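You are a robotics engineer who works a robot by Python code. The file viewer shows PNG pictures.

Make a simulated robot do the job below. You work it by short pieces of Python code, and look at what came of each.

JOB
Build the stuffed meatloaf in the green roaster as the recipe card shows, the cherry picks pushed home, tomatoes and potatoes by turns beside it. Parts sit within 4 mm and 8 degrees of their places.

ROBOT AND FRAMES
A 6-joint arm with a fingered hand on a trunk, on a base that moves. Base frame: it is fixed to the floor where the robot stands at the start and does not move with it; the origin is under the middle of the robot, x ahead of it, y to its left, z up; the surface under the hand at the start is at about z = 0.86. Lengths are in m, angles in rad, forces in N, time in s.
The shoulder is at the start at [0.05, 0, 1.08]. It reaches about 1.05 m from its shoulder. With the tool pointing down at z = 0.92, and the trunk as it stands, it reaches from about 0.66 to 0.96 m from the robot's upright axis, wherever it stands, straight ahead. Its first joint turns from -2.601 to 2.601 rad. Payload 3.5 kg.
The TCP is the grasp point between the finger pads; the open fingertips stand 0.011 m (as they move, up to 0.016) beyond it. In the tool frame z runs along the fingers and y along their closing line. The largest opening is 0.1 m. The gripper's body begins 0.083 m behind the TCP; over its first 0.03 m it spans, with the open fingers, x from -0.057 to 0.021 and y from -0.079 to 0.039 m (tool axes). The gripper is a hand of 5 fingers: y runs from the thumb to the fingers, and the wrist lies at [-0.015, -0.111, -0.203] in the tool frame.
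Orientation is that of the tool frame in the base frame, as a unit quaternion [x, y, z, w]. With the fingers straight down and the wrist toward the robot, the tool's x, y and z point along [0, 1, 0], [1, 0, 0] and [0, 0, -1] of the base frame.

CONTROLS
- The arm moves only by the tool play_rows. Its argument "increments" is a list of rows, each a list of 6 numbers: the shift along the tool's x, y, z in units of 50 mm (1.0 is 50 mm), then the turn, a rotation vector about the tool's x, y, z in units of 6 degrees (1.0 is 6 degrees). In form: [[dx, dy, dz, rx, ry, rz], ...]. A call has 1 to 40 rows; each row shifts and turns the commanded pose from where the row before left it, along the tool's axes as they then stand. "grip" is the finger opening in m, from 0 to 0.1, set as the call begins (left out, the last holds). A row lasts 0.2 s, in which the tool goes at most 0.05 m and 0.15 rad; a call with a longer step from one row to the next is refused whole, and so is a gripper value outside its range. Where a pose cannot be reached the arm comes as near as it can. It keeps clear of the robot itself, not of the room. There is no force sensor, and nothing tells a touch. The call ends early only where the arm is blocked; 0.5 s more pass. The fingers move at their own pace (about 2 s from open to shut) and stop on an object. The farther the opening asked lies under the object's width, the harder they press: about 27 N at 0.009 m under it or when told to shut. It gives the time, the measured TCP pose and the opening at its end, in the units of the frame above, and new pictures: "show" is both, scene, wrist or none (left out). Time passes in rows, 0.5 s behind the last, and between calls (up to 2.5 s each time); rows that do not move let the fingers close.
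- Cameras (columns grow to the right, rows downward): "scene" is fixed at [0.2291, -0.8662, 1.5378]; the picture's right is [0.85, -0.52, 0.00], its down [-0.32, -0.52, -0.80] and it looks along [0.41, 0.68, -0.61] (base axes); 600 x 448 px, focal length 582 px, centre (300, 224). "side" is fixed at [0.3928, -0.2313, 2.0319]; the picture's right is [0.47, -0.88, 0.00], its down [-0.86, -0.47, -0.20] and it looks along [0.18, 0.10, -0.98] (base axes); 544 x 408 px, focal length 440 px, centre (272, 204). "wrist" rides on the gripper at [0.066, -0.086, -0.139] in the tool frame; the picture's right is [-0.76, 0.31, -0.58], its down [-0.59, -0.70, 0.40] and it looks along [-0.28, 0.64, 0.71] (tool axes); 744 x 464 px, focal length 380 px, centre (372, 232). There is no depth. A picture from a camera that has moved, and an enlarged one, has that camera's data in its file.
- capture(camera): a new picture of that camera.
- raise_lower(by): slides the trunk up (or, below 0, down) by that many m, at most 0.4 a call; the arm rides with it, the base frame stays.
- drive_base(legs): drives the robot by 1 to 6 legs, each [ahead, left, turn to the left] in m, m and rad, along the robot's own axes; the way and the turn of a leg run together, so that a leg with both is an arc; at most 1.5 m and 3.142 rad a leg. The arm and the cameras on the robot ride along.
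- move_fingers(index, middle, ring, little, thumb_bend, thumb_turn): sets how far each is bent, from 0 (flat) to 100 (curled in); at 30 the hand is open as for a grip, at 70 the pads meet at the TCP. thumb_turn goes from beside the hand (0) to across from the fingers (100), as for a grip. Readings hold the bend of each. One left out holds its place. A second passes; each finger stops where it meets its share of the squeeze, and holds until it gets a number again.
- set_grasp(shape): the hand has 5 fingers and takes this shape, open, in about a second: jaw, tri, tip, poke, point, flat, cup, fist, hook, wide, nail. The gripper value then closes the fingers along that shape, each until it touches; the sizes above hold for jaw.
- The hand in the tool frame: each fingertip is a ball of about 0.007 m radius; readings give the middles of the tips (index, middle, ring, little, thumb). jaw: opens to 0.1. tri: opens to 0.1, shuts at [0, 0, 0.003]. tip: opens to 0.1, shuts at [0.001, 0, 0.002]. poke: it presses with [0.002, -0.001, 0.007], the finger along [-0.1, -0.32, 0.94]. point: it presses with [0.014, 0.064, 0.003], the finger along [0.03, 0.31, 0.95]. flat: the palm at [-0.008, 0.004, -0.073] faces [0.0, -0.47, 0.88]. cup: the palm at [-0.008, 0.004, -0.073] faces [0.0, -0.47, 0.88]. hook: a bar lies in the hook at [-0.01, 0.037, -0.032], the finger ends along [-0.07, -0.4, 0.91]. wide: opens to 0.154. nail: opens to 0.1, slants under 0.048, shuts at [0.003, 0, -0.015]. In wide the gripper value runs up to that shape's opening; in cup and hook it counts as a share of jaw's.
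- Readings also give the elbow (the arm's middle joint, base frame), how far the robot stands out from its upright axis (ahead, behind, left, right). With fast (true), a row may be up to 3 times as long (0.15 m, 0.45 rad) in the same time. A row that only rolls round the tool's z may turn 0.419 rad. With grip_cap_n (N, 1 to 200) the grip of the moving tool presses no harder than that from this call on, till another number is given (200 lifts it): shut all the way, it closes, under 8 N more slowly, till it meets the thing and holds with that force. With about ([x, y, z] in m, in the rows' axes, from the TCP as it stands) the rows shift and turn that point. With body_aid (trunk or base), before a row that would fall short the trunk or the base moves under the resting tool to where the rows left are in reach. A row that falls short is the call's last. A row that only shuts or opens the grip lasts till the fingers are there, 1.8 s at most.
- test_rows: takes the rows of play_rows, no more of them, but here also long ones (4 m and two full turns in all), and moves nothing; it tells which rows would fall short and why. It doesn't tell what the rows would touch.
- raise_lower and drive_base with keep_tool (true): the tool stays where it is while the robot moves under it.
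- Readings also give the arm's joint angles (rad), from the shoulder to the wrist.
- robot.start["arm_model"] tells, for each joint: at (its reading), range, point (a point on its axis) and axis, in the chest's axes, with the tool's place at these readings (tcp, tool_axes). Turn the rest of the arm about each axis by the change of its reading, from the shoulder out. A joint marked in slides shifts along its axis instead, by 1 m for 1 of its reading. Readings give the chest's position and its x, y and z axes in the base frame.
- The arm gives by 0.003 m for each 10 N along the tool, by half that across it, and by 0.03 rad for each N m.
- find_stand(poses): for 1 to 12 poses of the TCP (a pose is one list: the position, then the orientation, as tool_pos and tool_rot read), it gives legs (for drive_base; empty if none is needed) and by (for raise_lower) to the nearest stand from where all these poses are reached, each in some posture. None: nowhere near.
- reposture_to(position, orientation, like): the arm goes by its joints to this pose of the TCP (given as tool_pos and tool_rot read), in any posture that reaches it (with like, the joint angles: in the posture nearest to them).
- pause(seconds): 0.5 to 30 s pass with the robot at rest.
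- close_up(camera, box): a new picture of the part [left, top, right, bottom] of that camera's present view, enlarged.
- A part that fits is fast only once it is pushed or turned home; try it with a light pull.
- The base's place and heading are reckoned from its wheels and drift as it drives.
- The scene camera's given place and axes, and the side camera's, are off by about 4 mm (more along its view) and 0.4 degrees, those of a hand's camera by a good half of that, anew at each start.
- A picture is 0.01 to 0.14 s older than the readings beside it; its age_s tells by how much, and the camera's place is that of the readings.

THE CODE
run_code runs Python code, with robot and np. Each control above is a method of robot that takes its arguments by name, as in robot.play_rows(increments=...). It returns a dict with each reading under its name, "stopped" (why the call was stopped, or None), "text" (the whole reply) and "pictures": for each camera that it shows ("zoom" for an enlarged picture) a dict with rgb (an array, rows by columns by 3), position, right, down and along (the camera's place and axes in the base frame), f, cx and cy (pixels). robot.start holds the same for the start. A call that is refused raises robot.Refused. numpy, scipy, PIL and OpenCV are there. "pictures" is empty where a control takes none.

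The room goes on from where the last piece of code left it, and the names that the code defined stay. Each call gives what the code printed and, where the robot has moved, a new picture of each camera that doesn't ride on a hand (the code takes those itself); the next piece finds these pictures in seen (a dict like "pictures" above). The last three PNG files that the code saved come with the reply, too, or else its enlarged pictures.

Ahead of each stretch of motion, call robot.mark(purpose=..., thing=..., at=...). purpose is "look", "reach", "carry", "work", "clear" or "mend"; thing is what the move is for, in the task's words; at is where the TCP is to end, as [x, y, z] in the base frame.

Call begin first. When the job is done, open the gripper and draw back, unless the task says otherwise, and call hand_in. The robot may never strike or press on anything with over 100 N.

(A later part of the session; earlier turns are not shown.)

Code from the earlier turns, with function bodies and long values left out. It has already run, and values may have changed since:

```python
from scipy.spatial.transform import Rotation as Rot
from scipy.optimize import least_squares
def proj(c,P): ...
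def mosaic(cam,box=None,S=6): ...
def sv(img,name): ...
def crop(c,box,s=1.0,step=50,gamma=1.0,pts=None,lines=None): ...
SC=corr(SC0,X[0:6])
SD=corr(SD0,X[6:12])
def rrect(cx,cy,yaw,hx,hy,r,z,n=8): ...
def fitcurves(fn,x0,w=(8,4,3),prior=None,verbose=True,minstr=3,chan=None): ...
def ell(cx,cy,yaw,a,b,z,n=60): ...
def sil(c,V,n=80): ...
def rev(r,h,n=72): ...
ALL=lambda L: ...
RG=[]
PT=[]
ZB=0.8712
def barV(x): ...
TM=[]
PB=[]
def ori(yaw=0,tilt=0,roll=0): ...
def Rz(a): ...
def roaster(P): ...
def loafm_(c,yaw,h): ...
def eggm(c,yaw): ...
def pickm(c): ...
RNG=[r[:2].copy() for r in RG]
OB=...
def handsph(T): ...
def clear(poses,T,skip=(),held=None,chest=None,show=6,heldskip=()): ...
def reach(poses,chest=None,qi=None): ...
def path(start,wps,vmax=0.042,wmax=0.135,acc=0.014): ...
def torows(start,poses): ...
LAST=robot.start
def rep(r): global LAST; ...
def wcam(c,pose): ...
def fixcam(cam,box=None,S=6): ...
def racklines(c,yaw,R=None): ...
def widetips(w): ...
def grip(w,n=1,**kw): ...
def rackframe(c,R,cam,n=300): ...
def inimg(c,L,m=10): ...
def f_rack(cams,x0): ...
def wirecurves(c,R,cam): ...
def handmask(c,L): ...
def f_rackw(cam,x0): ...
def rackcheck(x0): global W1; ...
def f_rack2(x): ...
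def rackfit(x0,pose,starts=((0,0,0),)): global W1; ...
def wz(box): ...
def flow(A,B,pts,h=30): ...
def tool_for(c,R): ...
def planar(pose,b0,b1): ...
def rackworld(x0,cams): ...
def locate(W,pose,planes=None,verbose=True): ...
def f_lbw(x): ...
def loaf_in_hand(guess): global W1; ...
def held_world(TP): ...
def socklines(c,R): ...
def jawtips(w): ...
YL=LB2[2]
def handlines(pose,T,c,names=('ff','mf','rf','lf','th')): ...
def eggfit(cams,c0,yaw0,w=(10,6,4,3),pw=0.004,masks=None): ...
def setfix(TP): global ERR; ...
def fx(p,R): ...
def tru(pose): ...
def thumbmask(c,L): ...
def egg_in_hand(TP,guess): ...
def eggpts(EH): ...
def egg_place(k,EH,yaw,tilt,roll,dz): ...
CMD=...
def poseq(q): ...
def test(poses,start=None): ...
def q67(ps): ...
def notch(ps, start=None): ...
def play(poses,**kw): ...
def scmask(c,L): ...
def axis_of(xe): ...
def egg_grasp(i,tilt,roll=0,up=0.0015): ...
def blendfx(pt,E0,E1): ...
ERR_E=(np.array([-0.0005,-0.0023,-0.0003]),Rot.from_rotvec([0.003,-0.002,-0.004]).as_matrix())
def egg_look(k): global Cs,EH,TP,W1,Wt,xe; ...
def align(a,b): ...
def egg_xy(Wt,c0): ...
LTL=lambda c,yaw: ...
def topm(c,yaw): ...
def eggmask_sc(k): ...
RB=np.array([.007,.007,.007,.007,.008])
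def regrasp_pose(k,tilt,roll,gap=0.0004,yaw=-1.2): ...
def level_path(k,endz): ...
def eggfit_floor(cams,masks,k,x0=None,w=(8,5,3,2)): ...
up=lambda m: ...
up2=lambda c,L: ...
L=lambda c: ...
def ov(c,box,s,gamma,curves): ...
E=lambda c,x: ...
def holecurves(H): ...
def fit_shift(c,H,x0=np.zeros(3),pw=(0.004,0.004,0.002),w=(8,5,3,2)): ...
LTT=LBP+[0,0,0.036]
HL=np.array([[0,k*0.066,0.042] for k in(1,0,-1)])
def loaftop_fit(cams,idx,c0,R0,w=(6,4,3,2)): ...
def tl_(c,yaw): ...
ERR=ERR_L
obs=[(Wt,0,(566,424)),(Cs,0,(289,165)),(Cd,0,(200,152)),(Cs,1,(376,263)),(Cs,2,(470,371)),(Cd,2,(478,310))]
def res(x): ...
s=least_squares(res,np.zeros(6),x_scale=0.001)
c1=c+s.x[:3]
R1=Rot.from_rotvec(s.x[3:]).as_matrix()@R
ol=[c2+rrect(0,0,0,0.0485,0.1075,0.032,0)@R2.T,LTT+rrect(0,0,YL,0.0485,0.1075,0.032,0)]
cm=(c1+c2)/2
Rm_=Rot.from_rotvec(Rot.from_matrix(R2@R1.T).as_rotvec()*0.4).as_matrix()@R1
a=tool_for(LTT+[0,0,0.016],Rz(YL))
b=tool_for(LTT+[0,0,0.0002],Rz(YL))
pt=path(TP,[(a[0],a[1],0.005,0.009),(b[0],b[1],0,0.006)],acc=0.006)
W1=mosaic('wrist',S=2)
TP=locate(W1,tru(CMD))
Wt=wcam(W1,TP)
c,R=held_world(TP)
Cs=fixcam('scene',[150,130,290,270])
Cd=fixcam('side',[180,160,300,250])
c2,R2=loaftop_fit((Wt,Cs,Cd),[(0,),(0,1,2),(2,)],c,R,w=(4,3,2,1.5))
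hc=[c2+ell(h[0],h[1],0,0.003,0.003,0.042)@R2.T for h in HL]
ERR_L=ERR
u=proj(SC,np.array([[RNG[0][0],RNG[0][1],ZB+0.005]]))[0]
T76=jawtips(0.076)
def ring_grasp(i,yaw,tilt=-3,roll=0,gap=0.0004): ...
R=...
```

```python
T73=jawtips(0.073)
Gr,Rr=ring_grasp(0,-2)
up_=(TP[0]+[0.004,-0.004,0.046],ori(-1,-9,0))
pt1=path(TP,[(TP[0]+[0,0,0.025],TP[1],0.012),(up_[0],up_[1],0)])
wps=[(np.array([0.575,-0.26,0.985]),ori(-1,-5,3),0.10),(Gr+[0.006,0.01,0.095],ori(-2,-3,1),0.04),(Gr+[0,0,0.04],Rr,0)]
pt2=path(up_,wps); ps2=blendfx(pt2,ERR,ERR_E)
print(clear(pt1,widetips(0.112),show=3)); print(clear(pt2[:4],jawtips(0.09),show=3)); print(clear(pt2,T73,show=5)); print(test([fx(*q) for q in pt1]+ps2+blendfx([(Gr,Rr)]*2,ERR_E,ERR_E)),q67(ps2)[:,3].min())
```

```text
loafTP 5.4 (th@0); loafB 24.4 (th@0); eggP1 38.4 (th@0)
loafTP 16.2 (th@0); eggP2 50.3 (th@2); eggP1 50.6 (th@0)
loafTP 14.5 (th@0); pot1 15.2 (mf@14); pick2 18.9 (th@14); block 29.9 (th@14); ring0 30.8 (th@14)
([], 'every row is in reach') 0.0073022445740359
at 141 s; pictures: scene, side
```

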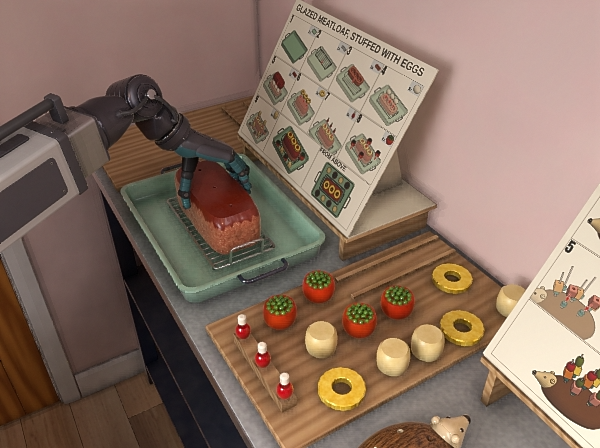

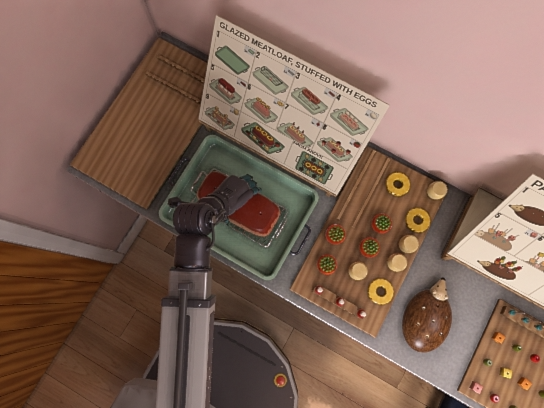

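```python
robot.mark(purpose='clear',thing='loaf top',at=[float(v) for v in up_[0]])
play([CMD]+[fx(*q) for q in pt1],grip=0.112)
robot.mark(purpose='reach',thing='pineapple ring (first)',at=[float(v) for v in Gr])
play(ps2,grip=0.073); ERR=ERR_E
W1=mosaic('wrist',S=2); Wt=wcam(W1,tru(CMD))
def ringV(r=0.032): return rev([r,r],[0.0,0.010])
def ringcurves(cam,c,R=np.eye(3)):
    return [sil(cam,c+ringV()@R.T), c+ell(0,0,0,0.0135,0.0135,0.0105)@R.T]
RC0=[np.r_[r[:2],ZB] for r in RNG]
sv(crop(Wt,[0,0,1488,928],0.75,step=0,gamma=0.7,lines=ringcurves(Wt,RC0[0])),'a.png')
Cd=fixcam('side',[180,160,300,250]); Cs=fixcam('scene',[150,130,290,270])
sv(crop(Cd,[0,0,720,540],1.3,step=0,gamma=0.75,lines=hc),'c.png')
```

```text
t 143.2 stopped None | read [ 0.5617 -0.0496  0.9801] read-cmd mm [-1.6 -2.8  2.2] deg [-0.13  0.01 -0.07] | w 0.1135 wide bend [27.0, 27.0, 27.0, 24.0, 4.0, 100.0]
  q [-0.443, 1.77, 0.0, 0.042, -0.414, -1.248, 0.438] chest [-0.0617, -0.2523, 1.0807] base [-0.061, -0.2532, 0.006]
  tips [[0.0055, 0.0622, -0.0036], [-0.0116, 0.063, -0.0005], [-0.0279, 0.0626, -0.0032], [-0.0434, 0.0596, -0.0238], [-0.0002, -0.065, -0.0004]]
t 147.1 stopped None | read [ 0.5347 -0.4764  0.9242] read-cmd mm [-3.1 -2.7  1.3] deg [ 0.01 -0.08  0.07] | w 0.0731 wide bend [41.0, 41.0, 41.0, 41.0, 41.0, 99.0]
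  q [0.48, 1.669, 0.0, 0.01, 0.251, -1.068, -0.517] chest [-0.0615, -0.253, 1.0799] base [-0.061, -0.2532, 0.006]
  tips [[0.0061, 0.0423, 0.0028], [-0.0116, 0.0423, 0.0041], [-0.0267, 0.0439, 0.0], [-0.0432, 0.0432, -0.0167], [-0.0003, -0.044, 0.0027]]
at 147 s; pictures: scene, side, a.png, c.png
```

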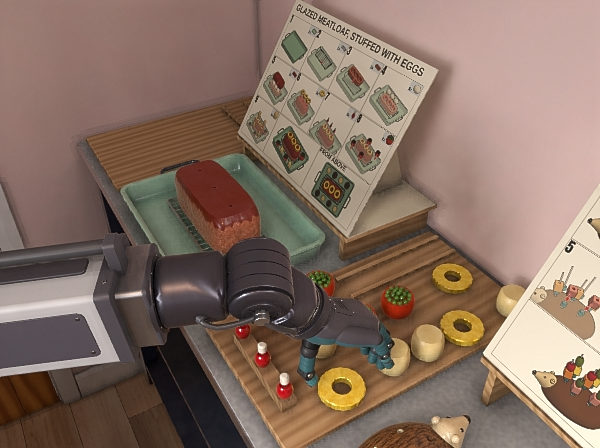

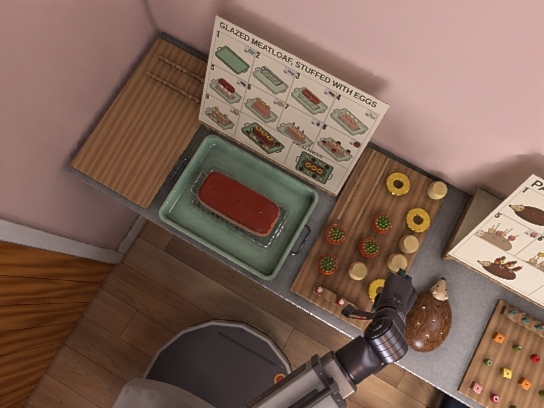

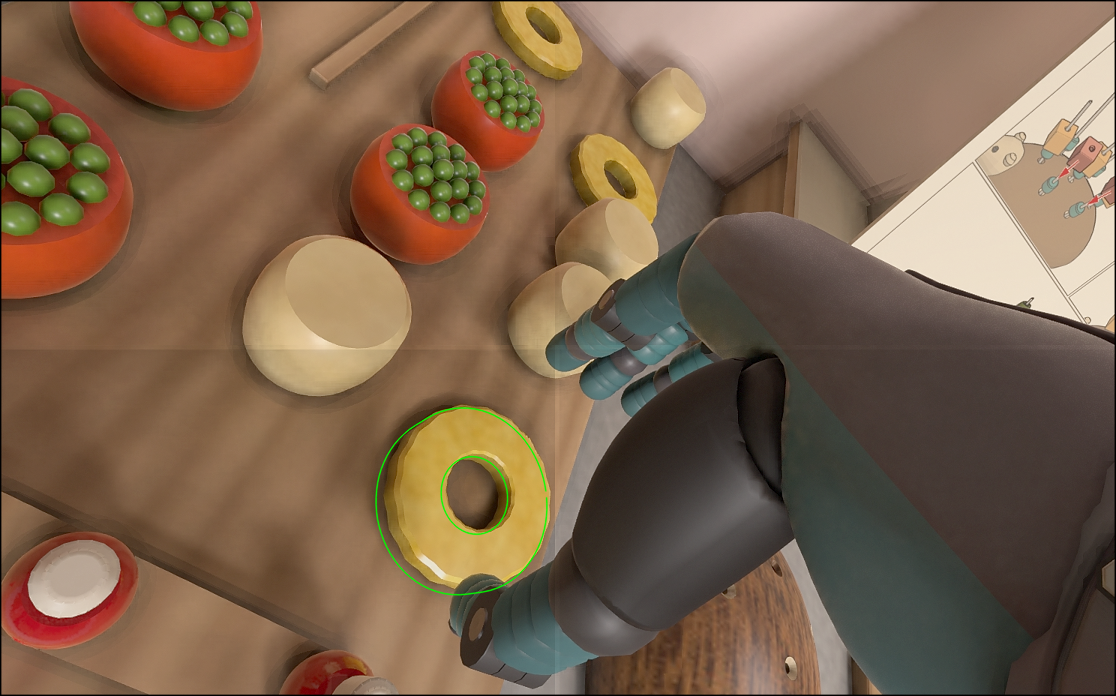

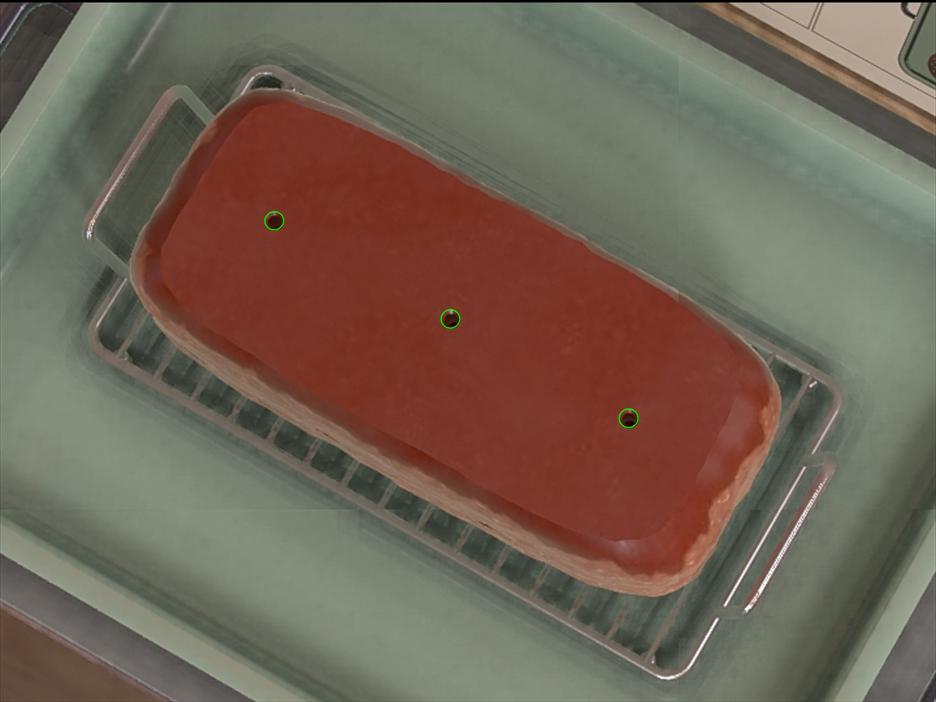

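```python
print(PT,TM,RG,PB,sep='\n')
c2,R2=loaftop_fit((Cs,Cd),[(0,1,2),(0,1,2)],LTT+[0,-0.001,0],Rz(YL),w=(3,2,1.5))
HOLE=c2+HL@R2.T; print(HOLE); SD4=Cd; SC4=Cs
```

```text
[array([ 0.55340708, -0.40124824,  0.90930735,  0.01800372]), array([ 0.62115965, -0.48079849,  0.90933503,  0.01800515]), array([ 0.67891268, -0.48691638,  0.90932868,  0.01800111]), array([ 0.84749233, -0.49332206,  0.9091267 ,  0.0188136 ])]
[array([ 0.52981779, -0.32313537,  0.87121179,  0.03426435,  0.01835301,  0.02570895,  0.02271741]), array([ 0.60992211, -0.30768447,  0.876281  ,  0.0289592 ,  0.02242353,  0.02588499,  0.02294684]), array([ 0.62185494, -0.40068536,  0.87120901,  0.03439692,  0.01835133,  0.02577943,  0.02265875]), array([ 0.6939775 , -0.40131281,  0.87641381,  0.0288486 ,  0.02247081,  0.02585612,  0.02286908])]
[array([ 0.53599545, -0.47817136,  0.88203212,  0.03195554,  0.01345578,  0.00911847]), array([ 0.75203118, -0.48368215,  0.8820874 ,  0.03197676,  0.01345031,  0.00928496]), array([ 0.81608868, -0.39516671,  0.88218174,  0.03198211,  0.01345235,  0.00950089])]
[array([ 0.55341781, -0.4013075 ,  0.87120763,  0.03799769,  0.01834243,  0.02341808,  0.01814073]), array([ 0.62114129, -0.4807539 ,  0.8712176 ,  0.03800346,  0.01850884,  0.02339755,  0.01808299]), array([ 0.67883115, -0.48690552,  0.87454661,  0.0379745 ,  0.02097205,  0.02279094,  0.01546836]), array([ 0.84650506, -0.49317085,  0.87451519,  0.03171574,  0.02127439,  0.02321586,  0.02121102])]
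fit [-0.0002 -0.0002  0.0001  0.0008 -0.0037  0.006 ] n 308 med 0.21
[[ 0.55694864  0.01623805  0.95437574]
 [ 0.55595714 -0.04975448  0.95432108]
 [ 0.55496564 -0.11574701  0.95426643]]
at 147 s; pictures: none, as the robot has not moved
```

```python
POTV=barV(np.array([0,0,0,0.038,0.0184,0.0234,0.0181])); TOMV=barV(np.array([0,0,0,0.0343,0.01835,0.02575,0.0227]))
RINGV=rev([0.0318,0.0318],[0.0012,0.0097],n=120)
POT0=[np.array([0.55341,-0.40128,ZB]),np.array([0.62115,-0.48078,ZB]),np.array([0.67891,-0.48692,ZB]),np.array([0.8465,-0.4932,ZB])]
TOM0=[np.r_[t[:2],ZB] for t in TM]
ITEMS={}
for i in range(4): ITEMS['pot%d'%i]=('pot',POT0[i]); ITEMS['tom%d'%i]=('tom',TOM0[i])
for i in range(3): ITEMS['ring%d'%i]=('ring',RC0[i])
def itemcurves(cam,kind,c,R=np.eye(3)):
    if kind=='pot': return [sil(cam,c+POTV@R.T),c+ell(0,0,0,0.018,0.018,0.0381)@R.T]
    if kind=='tom': return [sil(cam,c+TOMV@R.T)]
    return [sil(cam,c+RINGV@R.T)]
def vismask(cam,L,name,hand=True,TPh=None):
    ok=inimg(cam,L); d=L-cam['pos']; dist=np.linalg.norm(d,axis=1); d=d/dist[:,None]
    S=L[:,None,:]-d[:,None,:]*np.linspace(0.002,0.16,50)[None,:,None]
    for o,f in OB.items():
        if o in(name,'counter','boardR','boardL','wall','wallL'): continue
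        ok&=f(S).min(1)>0.002
    if hand:
        C,rr,nm=handsph(np.array(LAST['fingertips'])); P=TPh[0]+C@TPh[1].T
        for p_,r_,n_ in zip(P,rr,nm):
            if n_ in('cam','wrist','cuff') and np.linalg.norm(cam['pos']-TPh[0])<0.3: continue
            t=d@(p_-cam['pos']); dd=np.linalg.norm(p_-cam['pos']-t[:,None]*d,axis=1); ok&=~((dd<r_+0.004)&(t<dist+0.004))
    return ok
def locate2(W,pose,names=None,show='a.png',w=(14,8,5,3,2),rs=0.003):
    p,R=pose; c0=wcam(W,pose); CV=[]
    for nme,(kind,c) in ITEMS.items():
        if names and nme not in names: continue
        if (c0['R']@(c-c0['pos']))[2]<0.06: continue
        for j,L in enumerate(itemcurves(c0,kind,c)):
            m=vismask(c0,L,nme,TPh=pose)
            if kind=='tom': m&=(L[:,2]-c[2]<0.030)&(L[:,2]-c[2]>0.004)
            if m.sum()>8: CV.append((L,m,nme))
    P=lambda x:(p+x[:3],Rot.from_rotvec(x[3:]).as_matrix()@R)
    x=fitcurves(lambda x:[(wcam(W,P(x)),L,m) for L,m,_ in CV],np.zeros(6),w=w,prior=lambda x:np.r_[x[:3]/0.003,x[3:]/rs],minstr=2)
    print('used',sorted(set(n for _,_,n in CV)),'true-pose mm',(x[:3]*1000).round(1),'deg',np.degrees(x[3:]).round(2))
    if show: sv(crop(wcam(W,P(x)),[0,0,1488,928],0.75,step=0,gamma=0.8,pts=np.concatenate([L[m] for L,m,_ in CV])),show)
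    return P(x)
TP=locate2(W1,tru(CMD))
print(TP[0]-Gr)
```

```text
fit [-0.0026  0.0018  0.0007 -0.002   0.0012  0.0037] n 558 med 0.46
used ['pot0', 'pot1', 'pot2', 'pot3', 'ring0', 'ring1', 'ring2', 'tom0', 'tom1', 'tom2', 'tom3'] true-pose mm [-2.6  1.8  0.7] deg [-0.11  0.07  0.21]
[-0.00258805  0.00177759  0.04069731]
at 147 s; pictures: a.png
```

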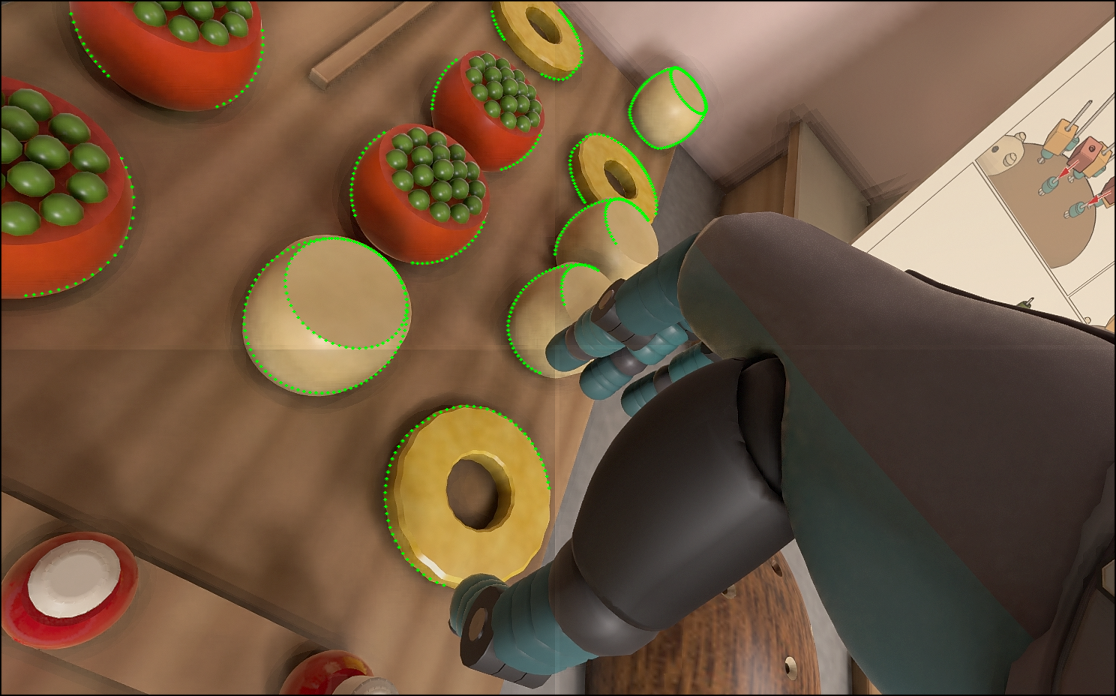

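```python
setfix(TP); ERR_R0=ERR
def ring_descend(i,Gr,Rr):
    global W1,TP
    pt=path(TP,[(Gr+[0,0,0.024],Rr,0.008,0.018),(Gr+[0,0,0.006],Rr,0.002,0.014),(Gr,Rr,0,0.005)]); play([fx(*q) for q in pt])
    W1=mosaic('wrist',S=2); TP=locate2(W1,tru(CMD),w=(8,5,3,2))
    g=(TP[0]+np.array(LAST['fingertips'])@TP[1].T)[:,2]-RB-ZB; print('off',(TP[0]-Gr).round(4),'tip gaps',g.round(4)); return g
g=ring_descend(0,Gr,Rr)
if abs(TP[0][2]-Gr[2])<0.0009 and np.abs(TP[0]-Gr).max()<0.003:
    grip(0.056,1,grip_cap_n=8)
    W1=mosaic('wrist',S=2); Wt=wcam(W1,TP); sv(crop(Wt,[400,300,1100,928],1.3,step=0,gamma=0.8,lines=itemcurves(Wt,'ring',RC0[0])),'a.png')
    Cs=fixcam('scene',[290,330,400,430]); sv(crop(Cs,[0,0,660,600],1.5,step=0,gamma=0.8,lines=itemcurves(Cs,'ring',RC0[0])),'b.png')
```

```text
t 148.2 stopped None | read [ 0.5387 -0.4774  0.8841] read-cmd mm [-1.7 -1.9  1.9] deg [ 0.38 -0.18 -0.04] | w 0.0731 wide bend [41.0, 41.0, 41.0, 41.0, 41.0, 99.0]
  q [0.482, 1.585, 0.0, 0.012, 0.269, -0.99, -0.534] chest [-0.0617, -0.2529, 1.08] base [-0.061, -0.2532, 0.006]
  tips [[0.0061, 0.0423, 0.0028], [-0.0116, 0.0423, 0.0041], [-0.0267, 0.0439, 0.0], [-0.0432, 0.0432, -0.0167], [-0.0003, -0.044, 0.0027]]
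fit [ 0.0013  0.0006  0.0003  0.0062 -0.001  -0.0026] n 466 med 0.28
used ['pot0', 'pot1', 'pot2', 'pot3', 'ring0', 'ring1', 'tom0', 'tom2', 'tom3'] true-pose mm [1.3 0.6 0.3] deg [ 0.35 -0.05 -0.15]
off [0.0013 0.0006 0.0003] tip gaps [0.0017 0.0012 0.006  0.0234 0.001 ]
t 149.9 stopped None | read [ 0.5382 -0.4775  0.8842] read-cmd mm [-2.2 -2.   2. ] deg [ 0.14  0.06 -0.05] | w 0.0562 wide bend [48.0, 48.0, 53.0, 39.0, 47.0, 100.0]
  q [0.482, 1.587, 0.0, 0.012, 0.267, -0.993, -0.534] chest [-0.0619, -0.2529, 1.0799] base [-0.061, -0.2532, 0.006]
  tips [[0.0061, 0.0337, 0.0036], [-0.0107, 0.034, 0.0043], [-0.0271, 0.0288, 0.0008], [-0.043, 0.0461, -0.0168], [0.0009, -0.0384, 0.0029]]
at 150 s; pictures: scene, side, a.png, b.png
```

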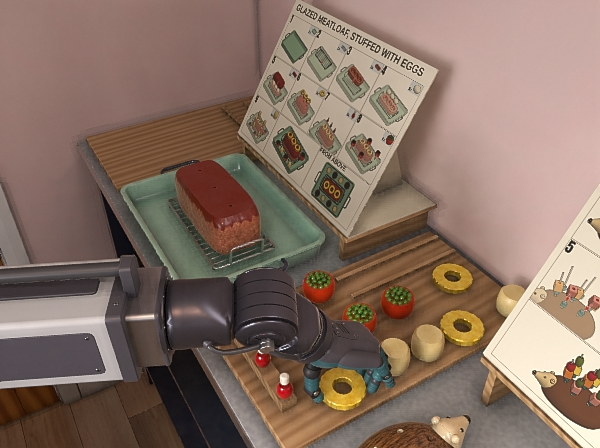

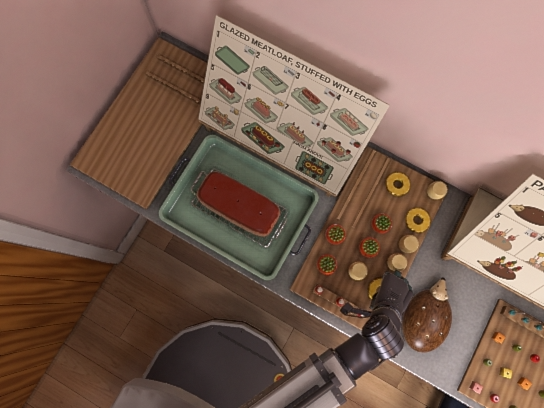

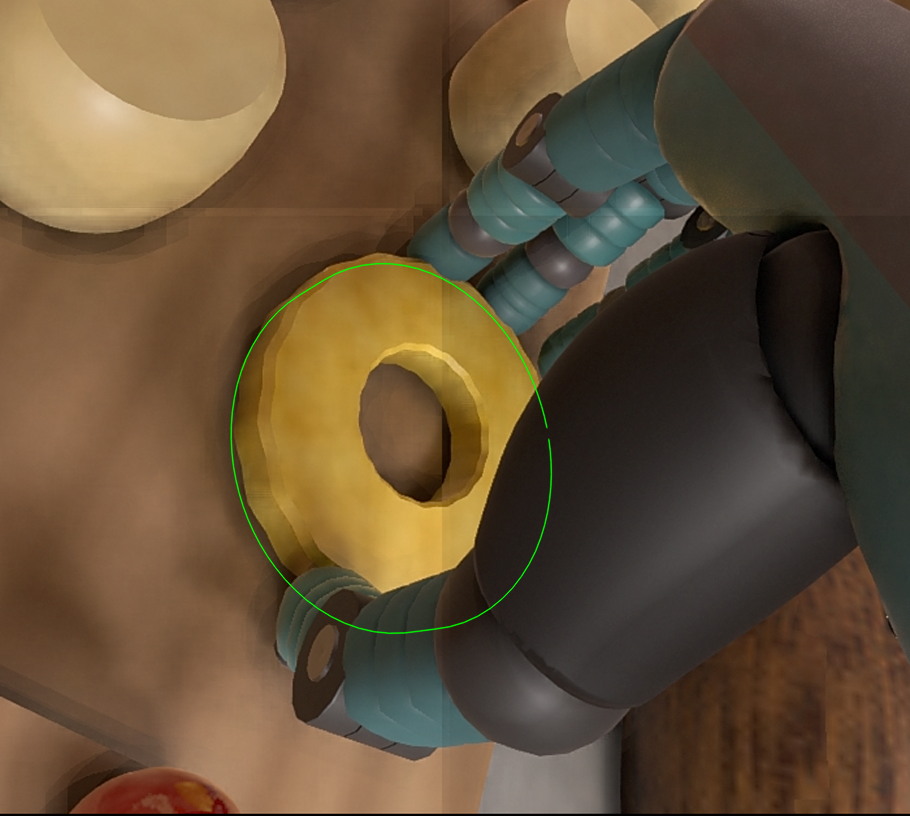

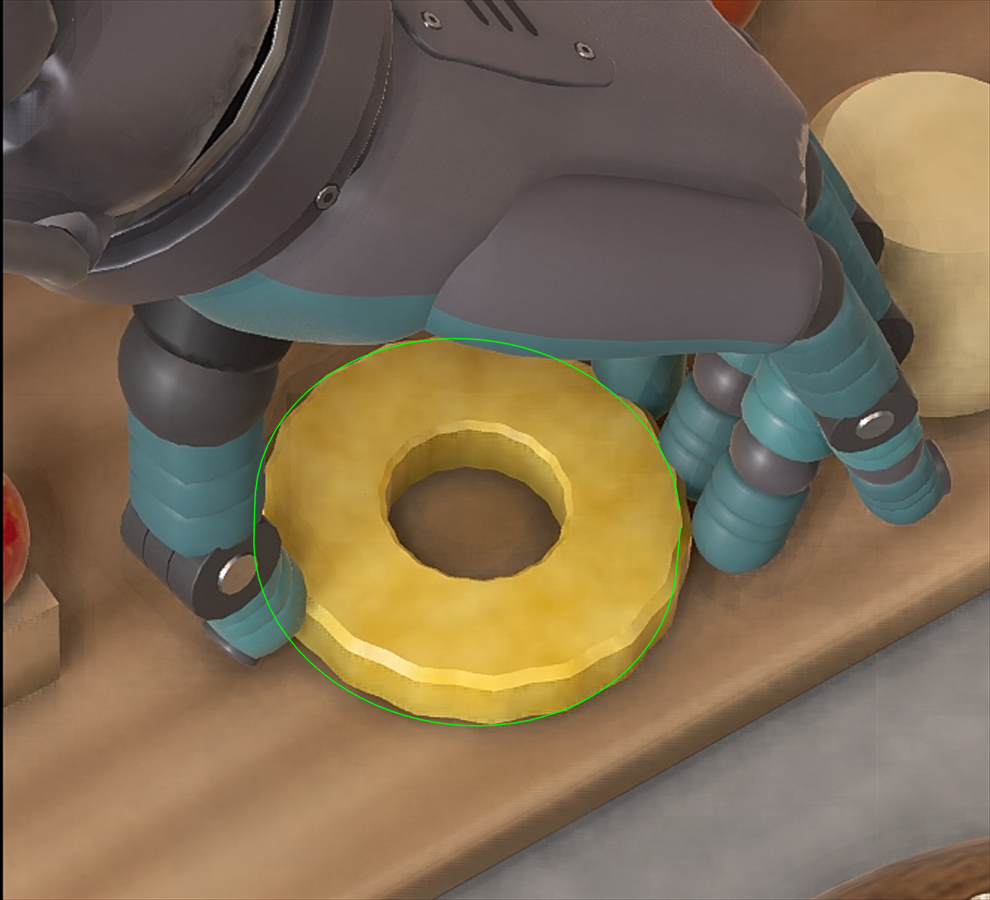

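```python
setfix(TP); OB.pop('ring0'); ITEMS.pop('ring0')
def ringfit(cams,c0,R0,TPh,w=(8,5,3,2),tiltsd=0.05):
    CV=[]
    def curves(c,R,cam): return [sil(cam,c+RINGV@R.T),c+ell(0,0,0,0.01385,0.01385,0.011)@R.T]
    for cam in cams:
        Ls=curves(c0,R0,cam); m0=vismask(cam,Ls[0],'-',TPh=TPh); m1=vismask(cam,Ls[1],'-',TPh=TPh)
        CV.append((m0,m1))
    P=lambda x:(c0+x[:3],Rot.from_rotvec([x[3],x[4],0]).as_matrix()@R0)
    def f(x):
        c,R=P(x); return [(cam,L,m) for cam,ms in zip(cams,CV) for L,m in zip(curves(c,R,cam),ms)]
    x=fitcurves(f,np.zeros(5),w=w,prior=lambda x:np.r_[x[:3]/0.003,x[3:]/tiltsd],minstr=2)
    c,R=P(x); return c,R,[curves(c,R,cam) for cam in cams]
Hr=[]
c,R,_=ringfit((Wt,Cs),RC0[0]+[0.0012,-0.0005,0],np.eye(3),TP); print(c-RC0[0],R[:,2])
HO=(TP[1].T@(c-TP[0]),TP[1].T@R)
Pp,Rp=tool_for(HOLE[0],Rz(0.02))
robot.mark(purpose='carry',thing='pineapple ring (first) onto the left hole of the loaf top',at=[float(v) for v in Pp])
play([fx(*q) for q in path(TP,[(TP[0]+[0,0,0.012],TP[1],0,0.006)])])
W1=mosaic('wrist',S=2); TP=locate2(W1,tru(CMD),w=(6,4,3,2),show=None); Wt=wcam(W1,TP); Cs=fixcam('scene',[290,330,400,430])
c0,R0_=held_world(TP); c,R,cv=ringfit((Wt,Cs),c0,R0_,TP); print('slip',c-c0,R[:,2])
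sv(crop(Wt,[400,300,1100,928],1.3,step=0,gamma=0.8,lines=cv[0]),'a.png'); sv(crop(Cs,[0,0,660,600],1.5,step=0,gamma=0.8,lines=cv[1]),'b.png')
```

```text
fit [-0.0002  0.0006 -0.0004  0.015   0.032 ] n 128 med 0.68
[ 0.00101145  0.00008302 -0.0003935 ] [ 0.03196479 -0.01502817  0.99937601]
t 151.0 stopped None | read [ 0.5398 -0.4774  0.8949] read-cmd mm [-0.6 -1.9  0.7] deg [ 0.22 -0.18 -0.04] | w 0.0569 wide bend [48.0, 48.0, 53.0, 38.0, 46.0, 100.0]
  q [0.482, 1.607, 0.0, 0.012, 0.265, -1.011, -0.529] chest [-0.0615, -0.253, 1.0799] base [-0.061, -0.2532, 0.006]
  tips [[0.0062, 0.0356, 0.0031], [-0.0108, 0.0362, 0.0043], [-0.0271, 0.0288, 0.0008], [-0.0422, 0.0469, -0.0171], [-0.0003, -0.0389, 0.0029]]
fit [ 0.0007 -0.0004 -0.0011  0.0005 -0.0005  0.0001] n 451 med 0.27
used ['pot0', 'pot1', 'pot2', 'pot3', 'ring1', 'ring2', 'tom0', 'tom2', 'tom3'] true-pose mm [ 0.7 -0.4 -1.1] deg [ 0.03 -0.03  0.  ]
fit [ 0.0007 -0.0009 -0.0001 -0.0403 -0.0344] n 134 med 0.68
slip [ 0.00067484 -0.00092409 -0.00007332] [-0.00294887  0.02472886  0.99968985]
at 151 s; pictures: scene, side, a.png, b.png
```

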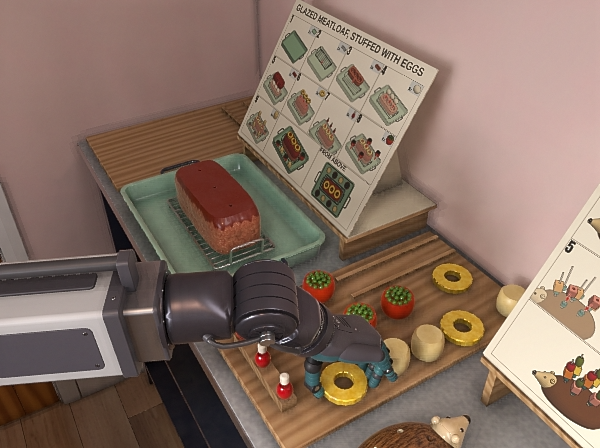

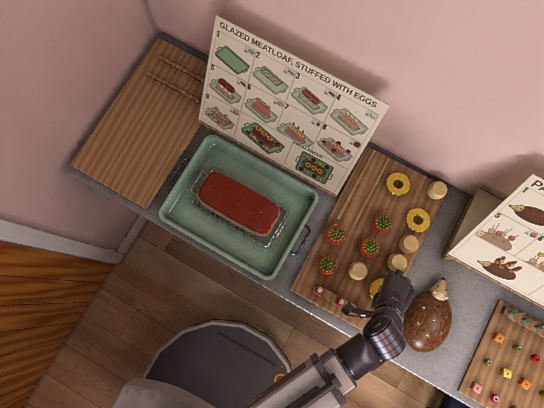

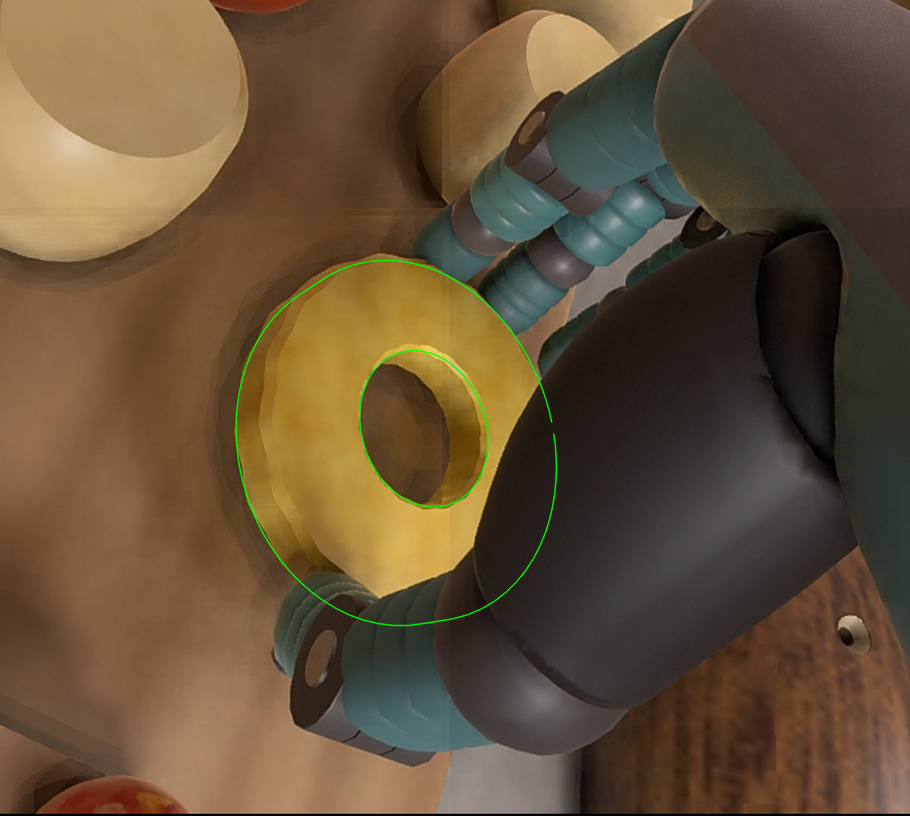

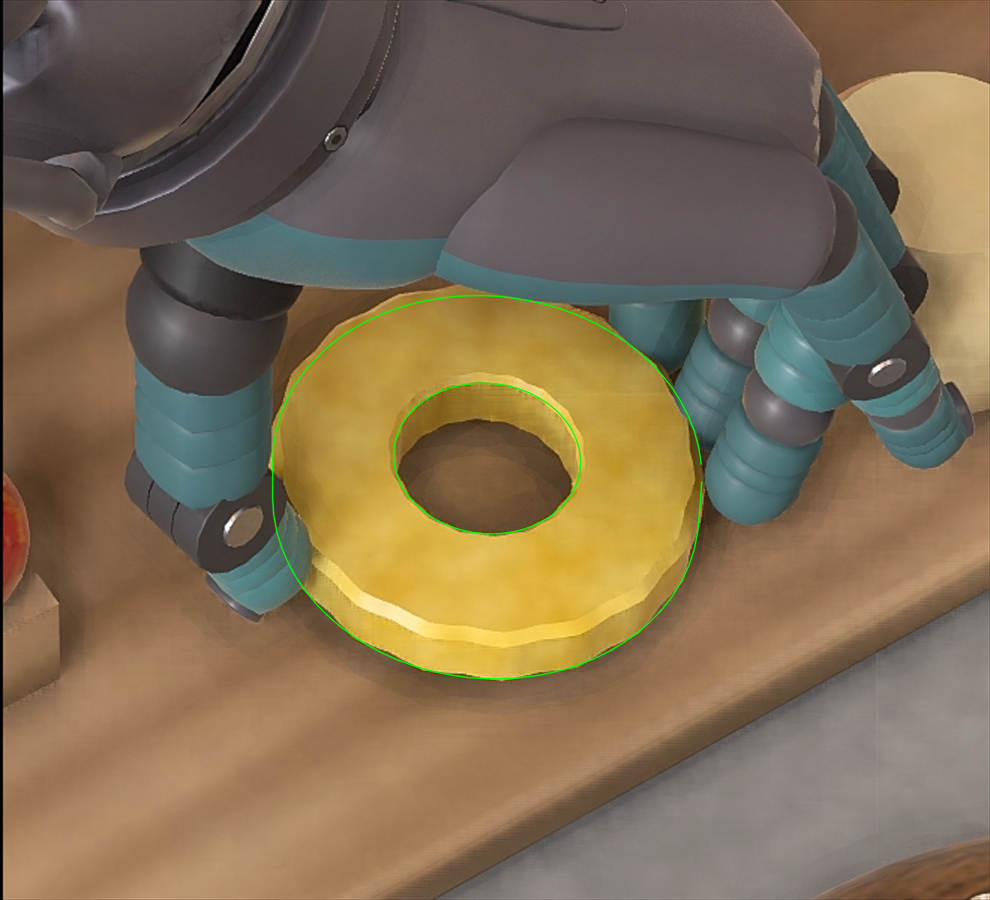

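```python
YEL=lambda v:(v[...,1]-v[...,2])/(v[...,1]+v[...,2]+10)*200
def ringcv(cam,c,R,prm,n=60):
    ro_,z0,z1,ri=prm
    o=[sil(cam,c+rev([ro_,ro_],[z0,z1],n=120)@R.T)]
    t=np.linspace(0,2*np.pi,n); e=np.c_[np.cos(t),np.sin(t),0*t]
    o+=[c+(e*ri+[0,0,z1])@R.T,c+(e*ri+[0,0,z0])@R.T]; return o
def holemasks(cam,c,R,prm,n=60):
    o=ringcv(cam,c,R,prm,n); ms=[]
    for L,zo in((o[1],prm[1]),(o[2],prm[2])):
        Ll=(L-c)@R; cl=(cam['pos']-c)@R; s=(zo-cl[2])/(Ll[:,2]-cl[2]); P=cl+(Ll-cl)*s[:,None]
        ms.append(np.hypot(P[:,0],P[:,1])<prm[3]-0.001)
    return ms
prm0=np.array([0.032,0.001,0.010,0.013]); I3=np.eye(3)
MS={(i,k):[None]+holemasks(cam,RC0[i],I3,prm0) for i in range(3) for k,cam in enumerate((SC,SD))}
def f(x):
    o=[]
    for i in range(3):
        for k,cam in enumerate((SC,SD)):
            for L,m in zip(ringcv(cam,RC0[i]+np.r_[x[4+2*i:6+2*i],0],I3,x[:4]),MS[i,k]): o.append((cam,L,ALL(L) if m is None else m))
    return o
x=fitcurves(f,np.r_[prm0,np.zeros(6)],w=(6,4,3,3),chan=YEL,minstr=2); RPRM=x[:4]
def ringfit(cams,c0,R0,TPh,w=(8,5,3,3),tiltsd=0.02,extra=None):
    MS=[]
    for k,cam in enumerate(cams):
        Ls=ringcv(cam,c0,R0,RPRM); hm=[ALL(Ls[0])]+holemasks(cam,c0,R0,RPRM)
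        MS.append([m&(vismask(cam,L,'loafTP',TPh=TPh,hand=TPh is not None)) for L,m in zip(Ls,hm)])
    P=lambda x:(c0+x[:3],Rot.from_rotvec([x[3],x[4],0]).as_matrix()@R0)
    def f(x):
        c,R=P(x); return [(cam,L,m) for cam,ms in zip(cams,MS) for L,m in zip(ringcv(cam,c,R,RPRM),ms)]
    x=fitcurves(f,np.zeros(5),w=w,prior=lambda x:np.r_[x[:3]/0.003,x[3:]/tiltsd],minstr=2,chan=YEL)
    c,R=P(x); return c,R,[np.concatenate([L[m] for L,m in zip(ringcv(cam,c,R,RPRM),ms)]) for cam,ms in zip(cams,MS)]
c,R,cv=ringfit((Wt,Cs),c0,I3,TP); print('slip',c-c0,R[:,2], 'tips above ring bottom',(TP[0]+np.array(LAST['fingertips'])@TP[1].T-c)@R[:,2])
sv(crop(Wt,[400,300,1100,928],1.3,step=0,gamma=0.8,pts=cv[0]),'a.png'); sv(crop(Cs,[0,0,660,600],1.5,step=0,gamma=0.8,pts=cv[1]),'b.png')
```

```text
fit [0.0325 0.0014 0.0095 0.0126 0.0001 0.0001 0.0003 0.0001 0.0002 0.0002] n 705 med 0.55
fit [ 0.0009  0.0001  0.0003  0.0301 -0.0111] n 149 med 0.56
slip [0.00088969 0.00013089 0.00031065] [-0.01109343 -0.03014332  0.99948402] tips above ring bottom [0.00783715 0.00792932 0.01272408 0.03156309 0.00918015]
at 151 s; pictures: a.png, b.png
```

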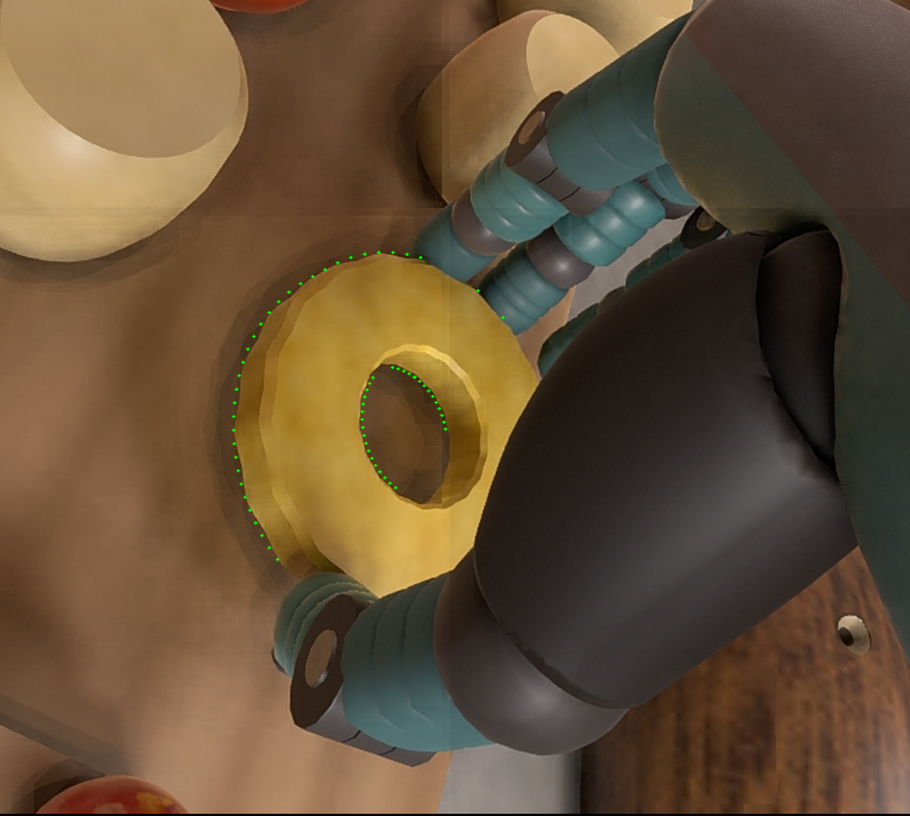

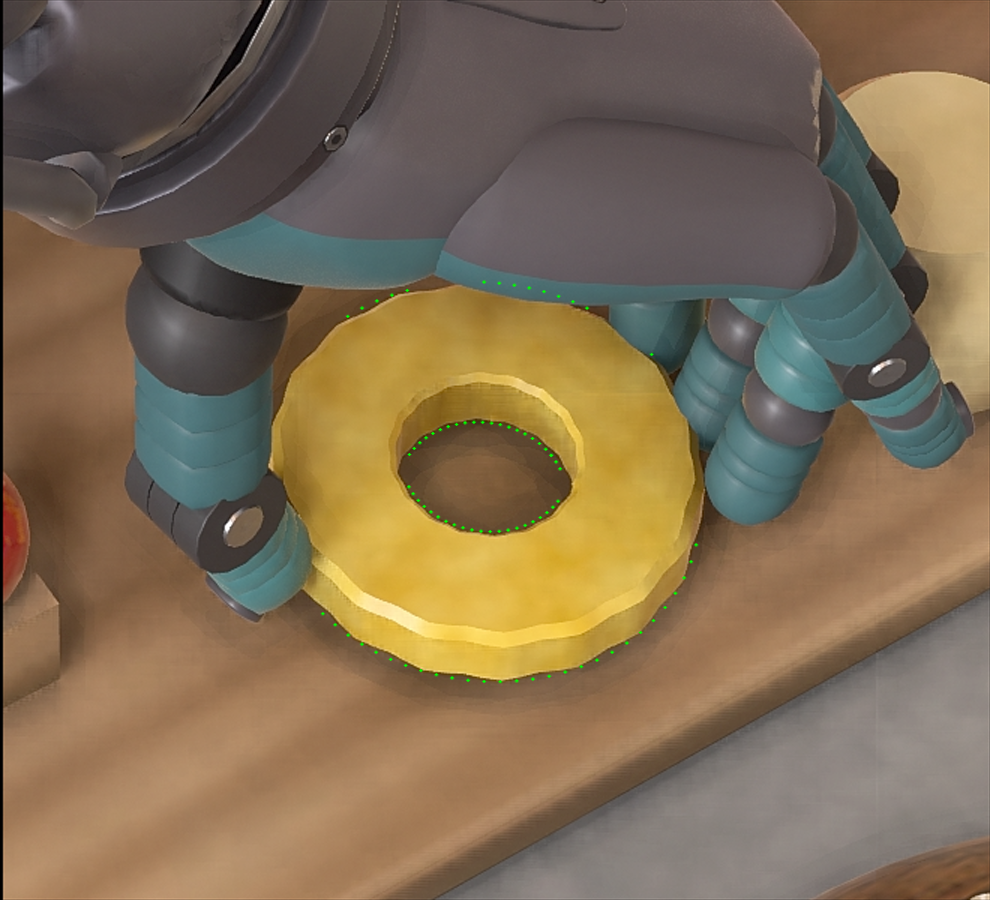

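```python
setfix(TP)
HO=(TP[1].T@(c-TP[0]),TP[1].T@I3)
RLOC=np.concatenate([ell(0,0,0,r,r,z,n=24) for r,z in((0.032,0),(0.032,0.011),(0.016,0))])
def ring_carry(k,yaw,mid,bias=0.0,hover=0.007,lift=0.05):
    global ERR
    HELD=HO[0]+RLOC@HO[1].T; T=np.array(LAST['fingertips'])
    Rt=Rz(np.radians(yaw)-np.arctan2(TP[1][1,1],TP[1][0,1]))@TP[1]; tgt=HOLE[k]+Rz(YL)@[0,bias,0]
    Rt=align(Rt@HO[1][:,2],np.array([0,0,1.]))@Rt if np.linalg.norm(np.cross(Rt@HO[1][:,2],[0,0,1]))>1e-6 else Rt
    Pp=tgt-Rt@HO[0]
    wps=[(TP[0]+[0,0,lift],TP[1],0.03,0.03)]+mid+[(Pp+[0.002,-0.004,0.034],Rt,0.025),(Pp+[0,0,hover],Rt,0,0.014)]
    pt=path(TP,wps,acc=0.012); ps=blendfx(pt,ERR,ERR_L)
    print(len(ps),test(ps),'q4min',q67(ps)[:,3].min().round(3),notch(ps)); cl=clear(pt[1:-1],T,held=HELD,show=6); print(cl)
    return ps,Pp,Rt,tgt,float(cl.split()[1])
ps,Pp,Rt,tgt,cl=ring_carry(0,-1,[(np.array([0.575,-0.26,0.997]),ori(-1,-3,2),0.10)],bias=0.0008)
def ring_look():
    global W1,TP,Wt,Cs,Cd,HO
    W1=mosaic('wrist',S=2); TP=locate(W1,tru(CMD)); Wt=wcam(W1,TP); c0,R0_=held_world(TP)
    u=proj(SC,c0[None])[0]*582/SC['f']; Cs=fixcam('scene',[int(u[0])-48,int(u[1])-38,int(u[0])+48,int(u[1])+34])
    c,R,cv=ringfit((Wt,Cs),c0,R0_,TP); print('slip',(c-c0).round(4),'axis',R[:,2].round(3),'off',(c-tgt).round(4))
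    sv(crop(Wt,[300,250,1100,928],1.2,step=0,gamma=0.8,pts=np.r_[cv[0],HOLE]),'a.png'); sv(crop(Cs,[0,0,576,432],1.7,step=0,gamma=0.8,pts=np.r_[cv[1],HOLE]),'b.png')
    return c,R
if cl>5:
    play(ps); ERR=ERR_L; c,R=ring_look()
```

```text
18 ([], 'every row is in reach') q4min 0.003 (np.float64(0.753), 14)
H:loafTP 13.9 (held@15); loafTP 15.0 (mf@15); pot1 18.3 (mf@0); H:pot0 23.0 (held@0); pick2 23.2 (th@0); H:pot1 27.3 (held@0)
t 155.8 stopped None | read [0.5555 0.017  0.9726] read-cmd mm [-1.2 -2.8  1.3] deg [ 0.14  0.28 -0.07] | w 0.0561 wide bend [48.0, 48.0, 53.0, 38.0, 47.0, 100.0]
  q [-0.52, 1.754, 0.0, 0.056, -0.367, -1.22, 0.559] chest [-0.0614, -0.2515, 1.0804] base [-0.061, -0.2532, 0.006]
  tips [[0.0062, 0.0356, 0.0031], [-0.0108, 0.0362, 0.0043], [-0.0271, 0.0288, 0.0008], [-0.0422, 0.0469, -0.0171], [-0.0004, -0.0382, 0.0024]]
located n 78 med px 0.06 true-pose mm [ 0.6 -0.1 -1.3] deg [0.18 0.17 0.07]
fit [ 0.0008 -0.0007  0.0003  0.0227 -0.0209] n 150 med 0.76
slip [ 0.0008 -0.0007  0.0003] axis [-0.018 -0.026  1.   ] off [ 0.0013 -0.0007  0.006 ]
at 156 s; pictures: scene, side, a.png, b.png
```

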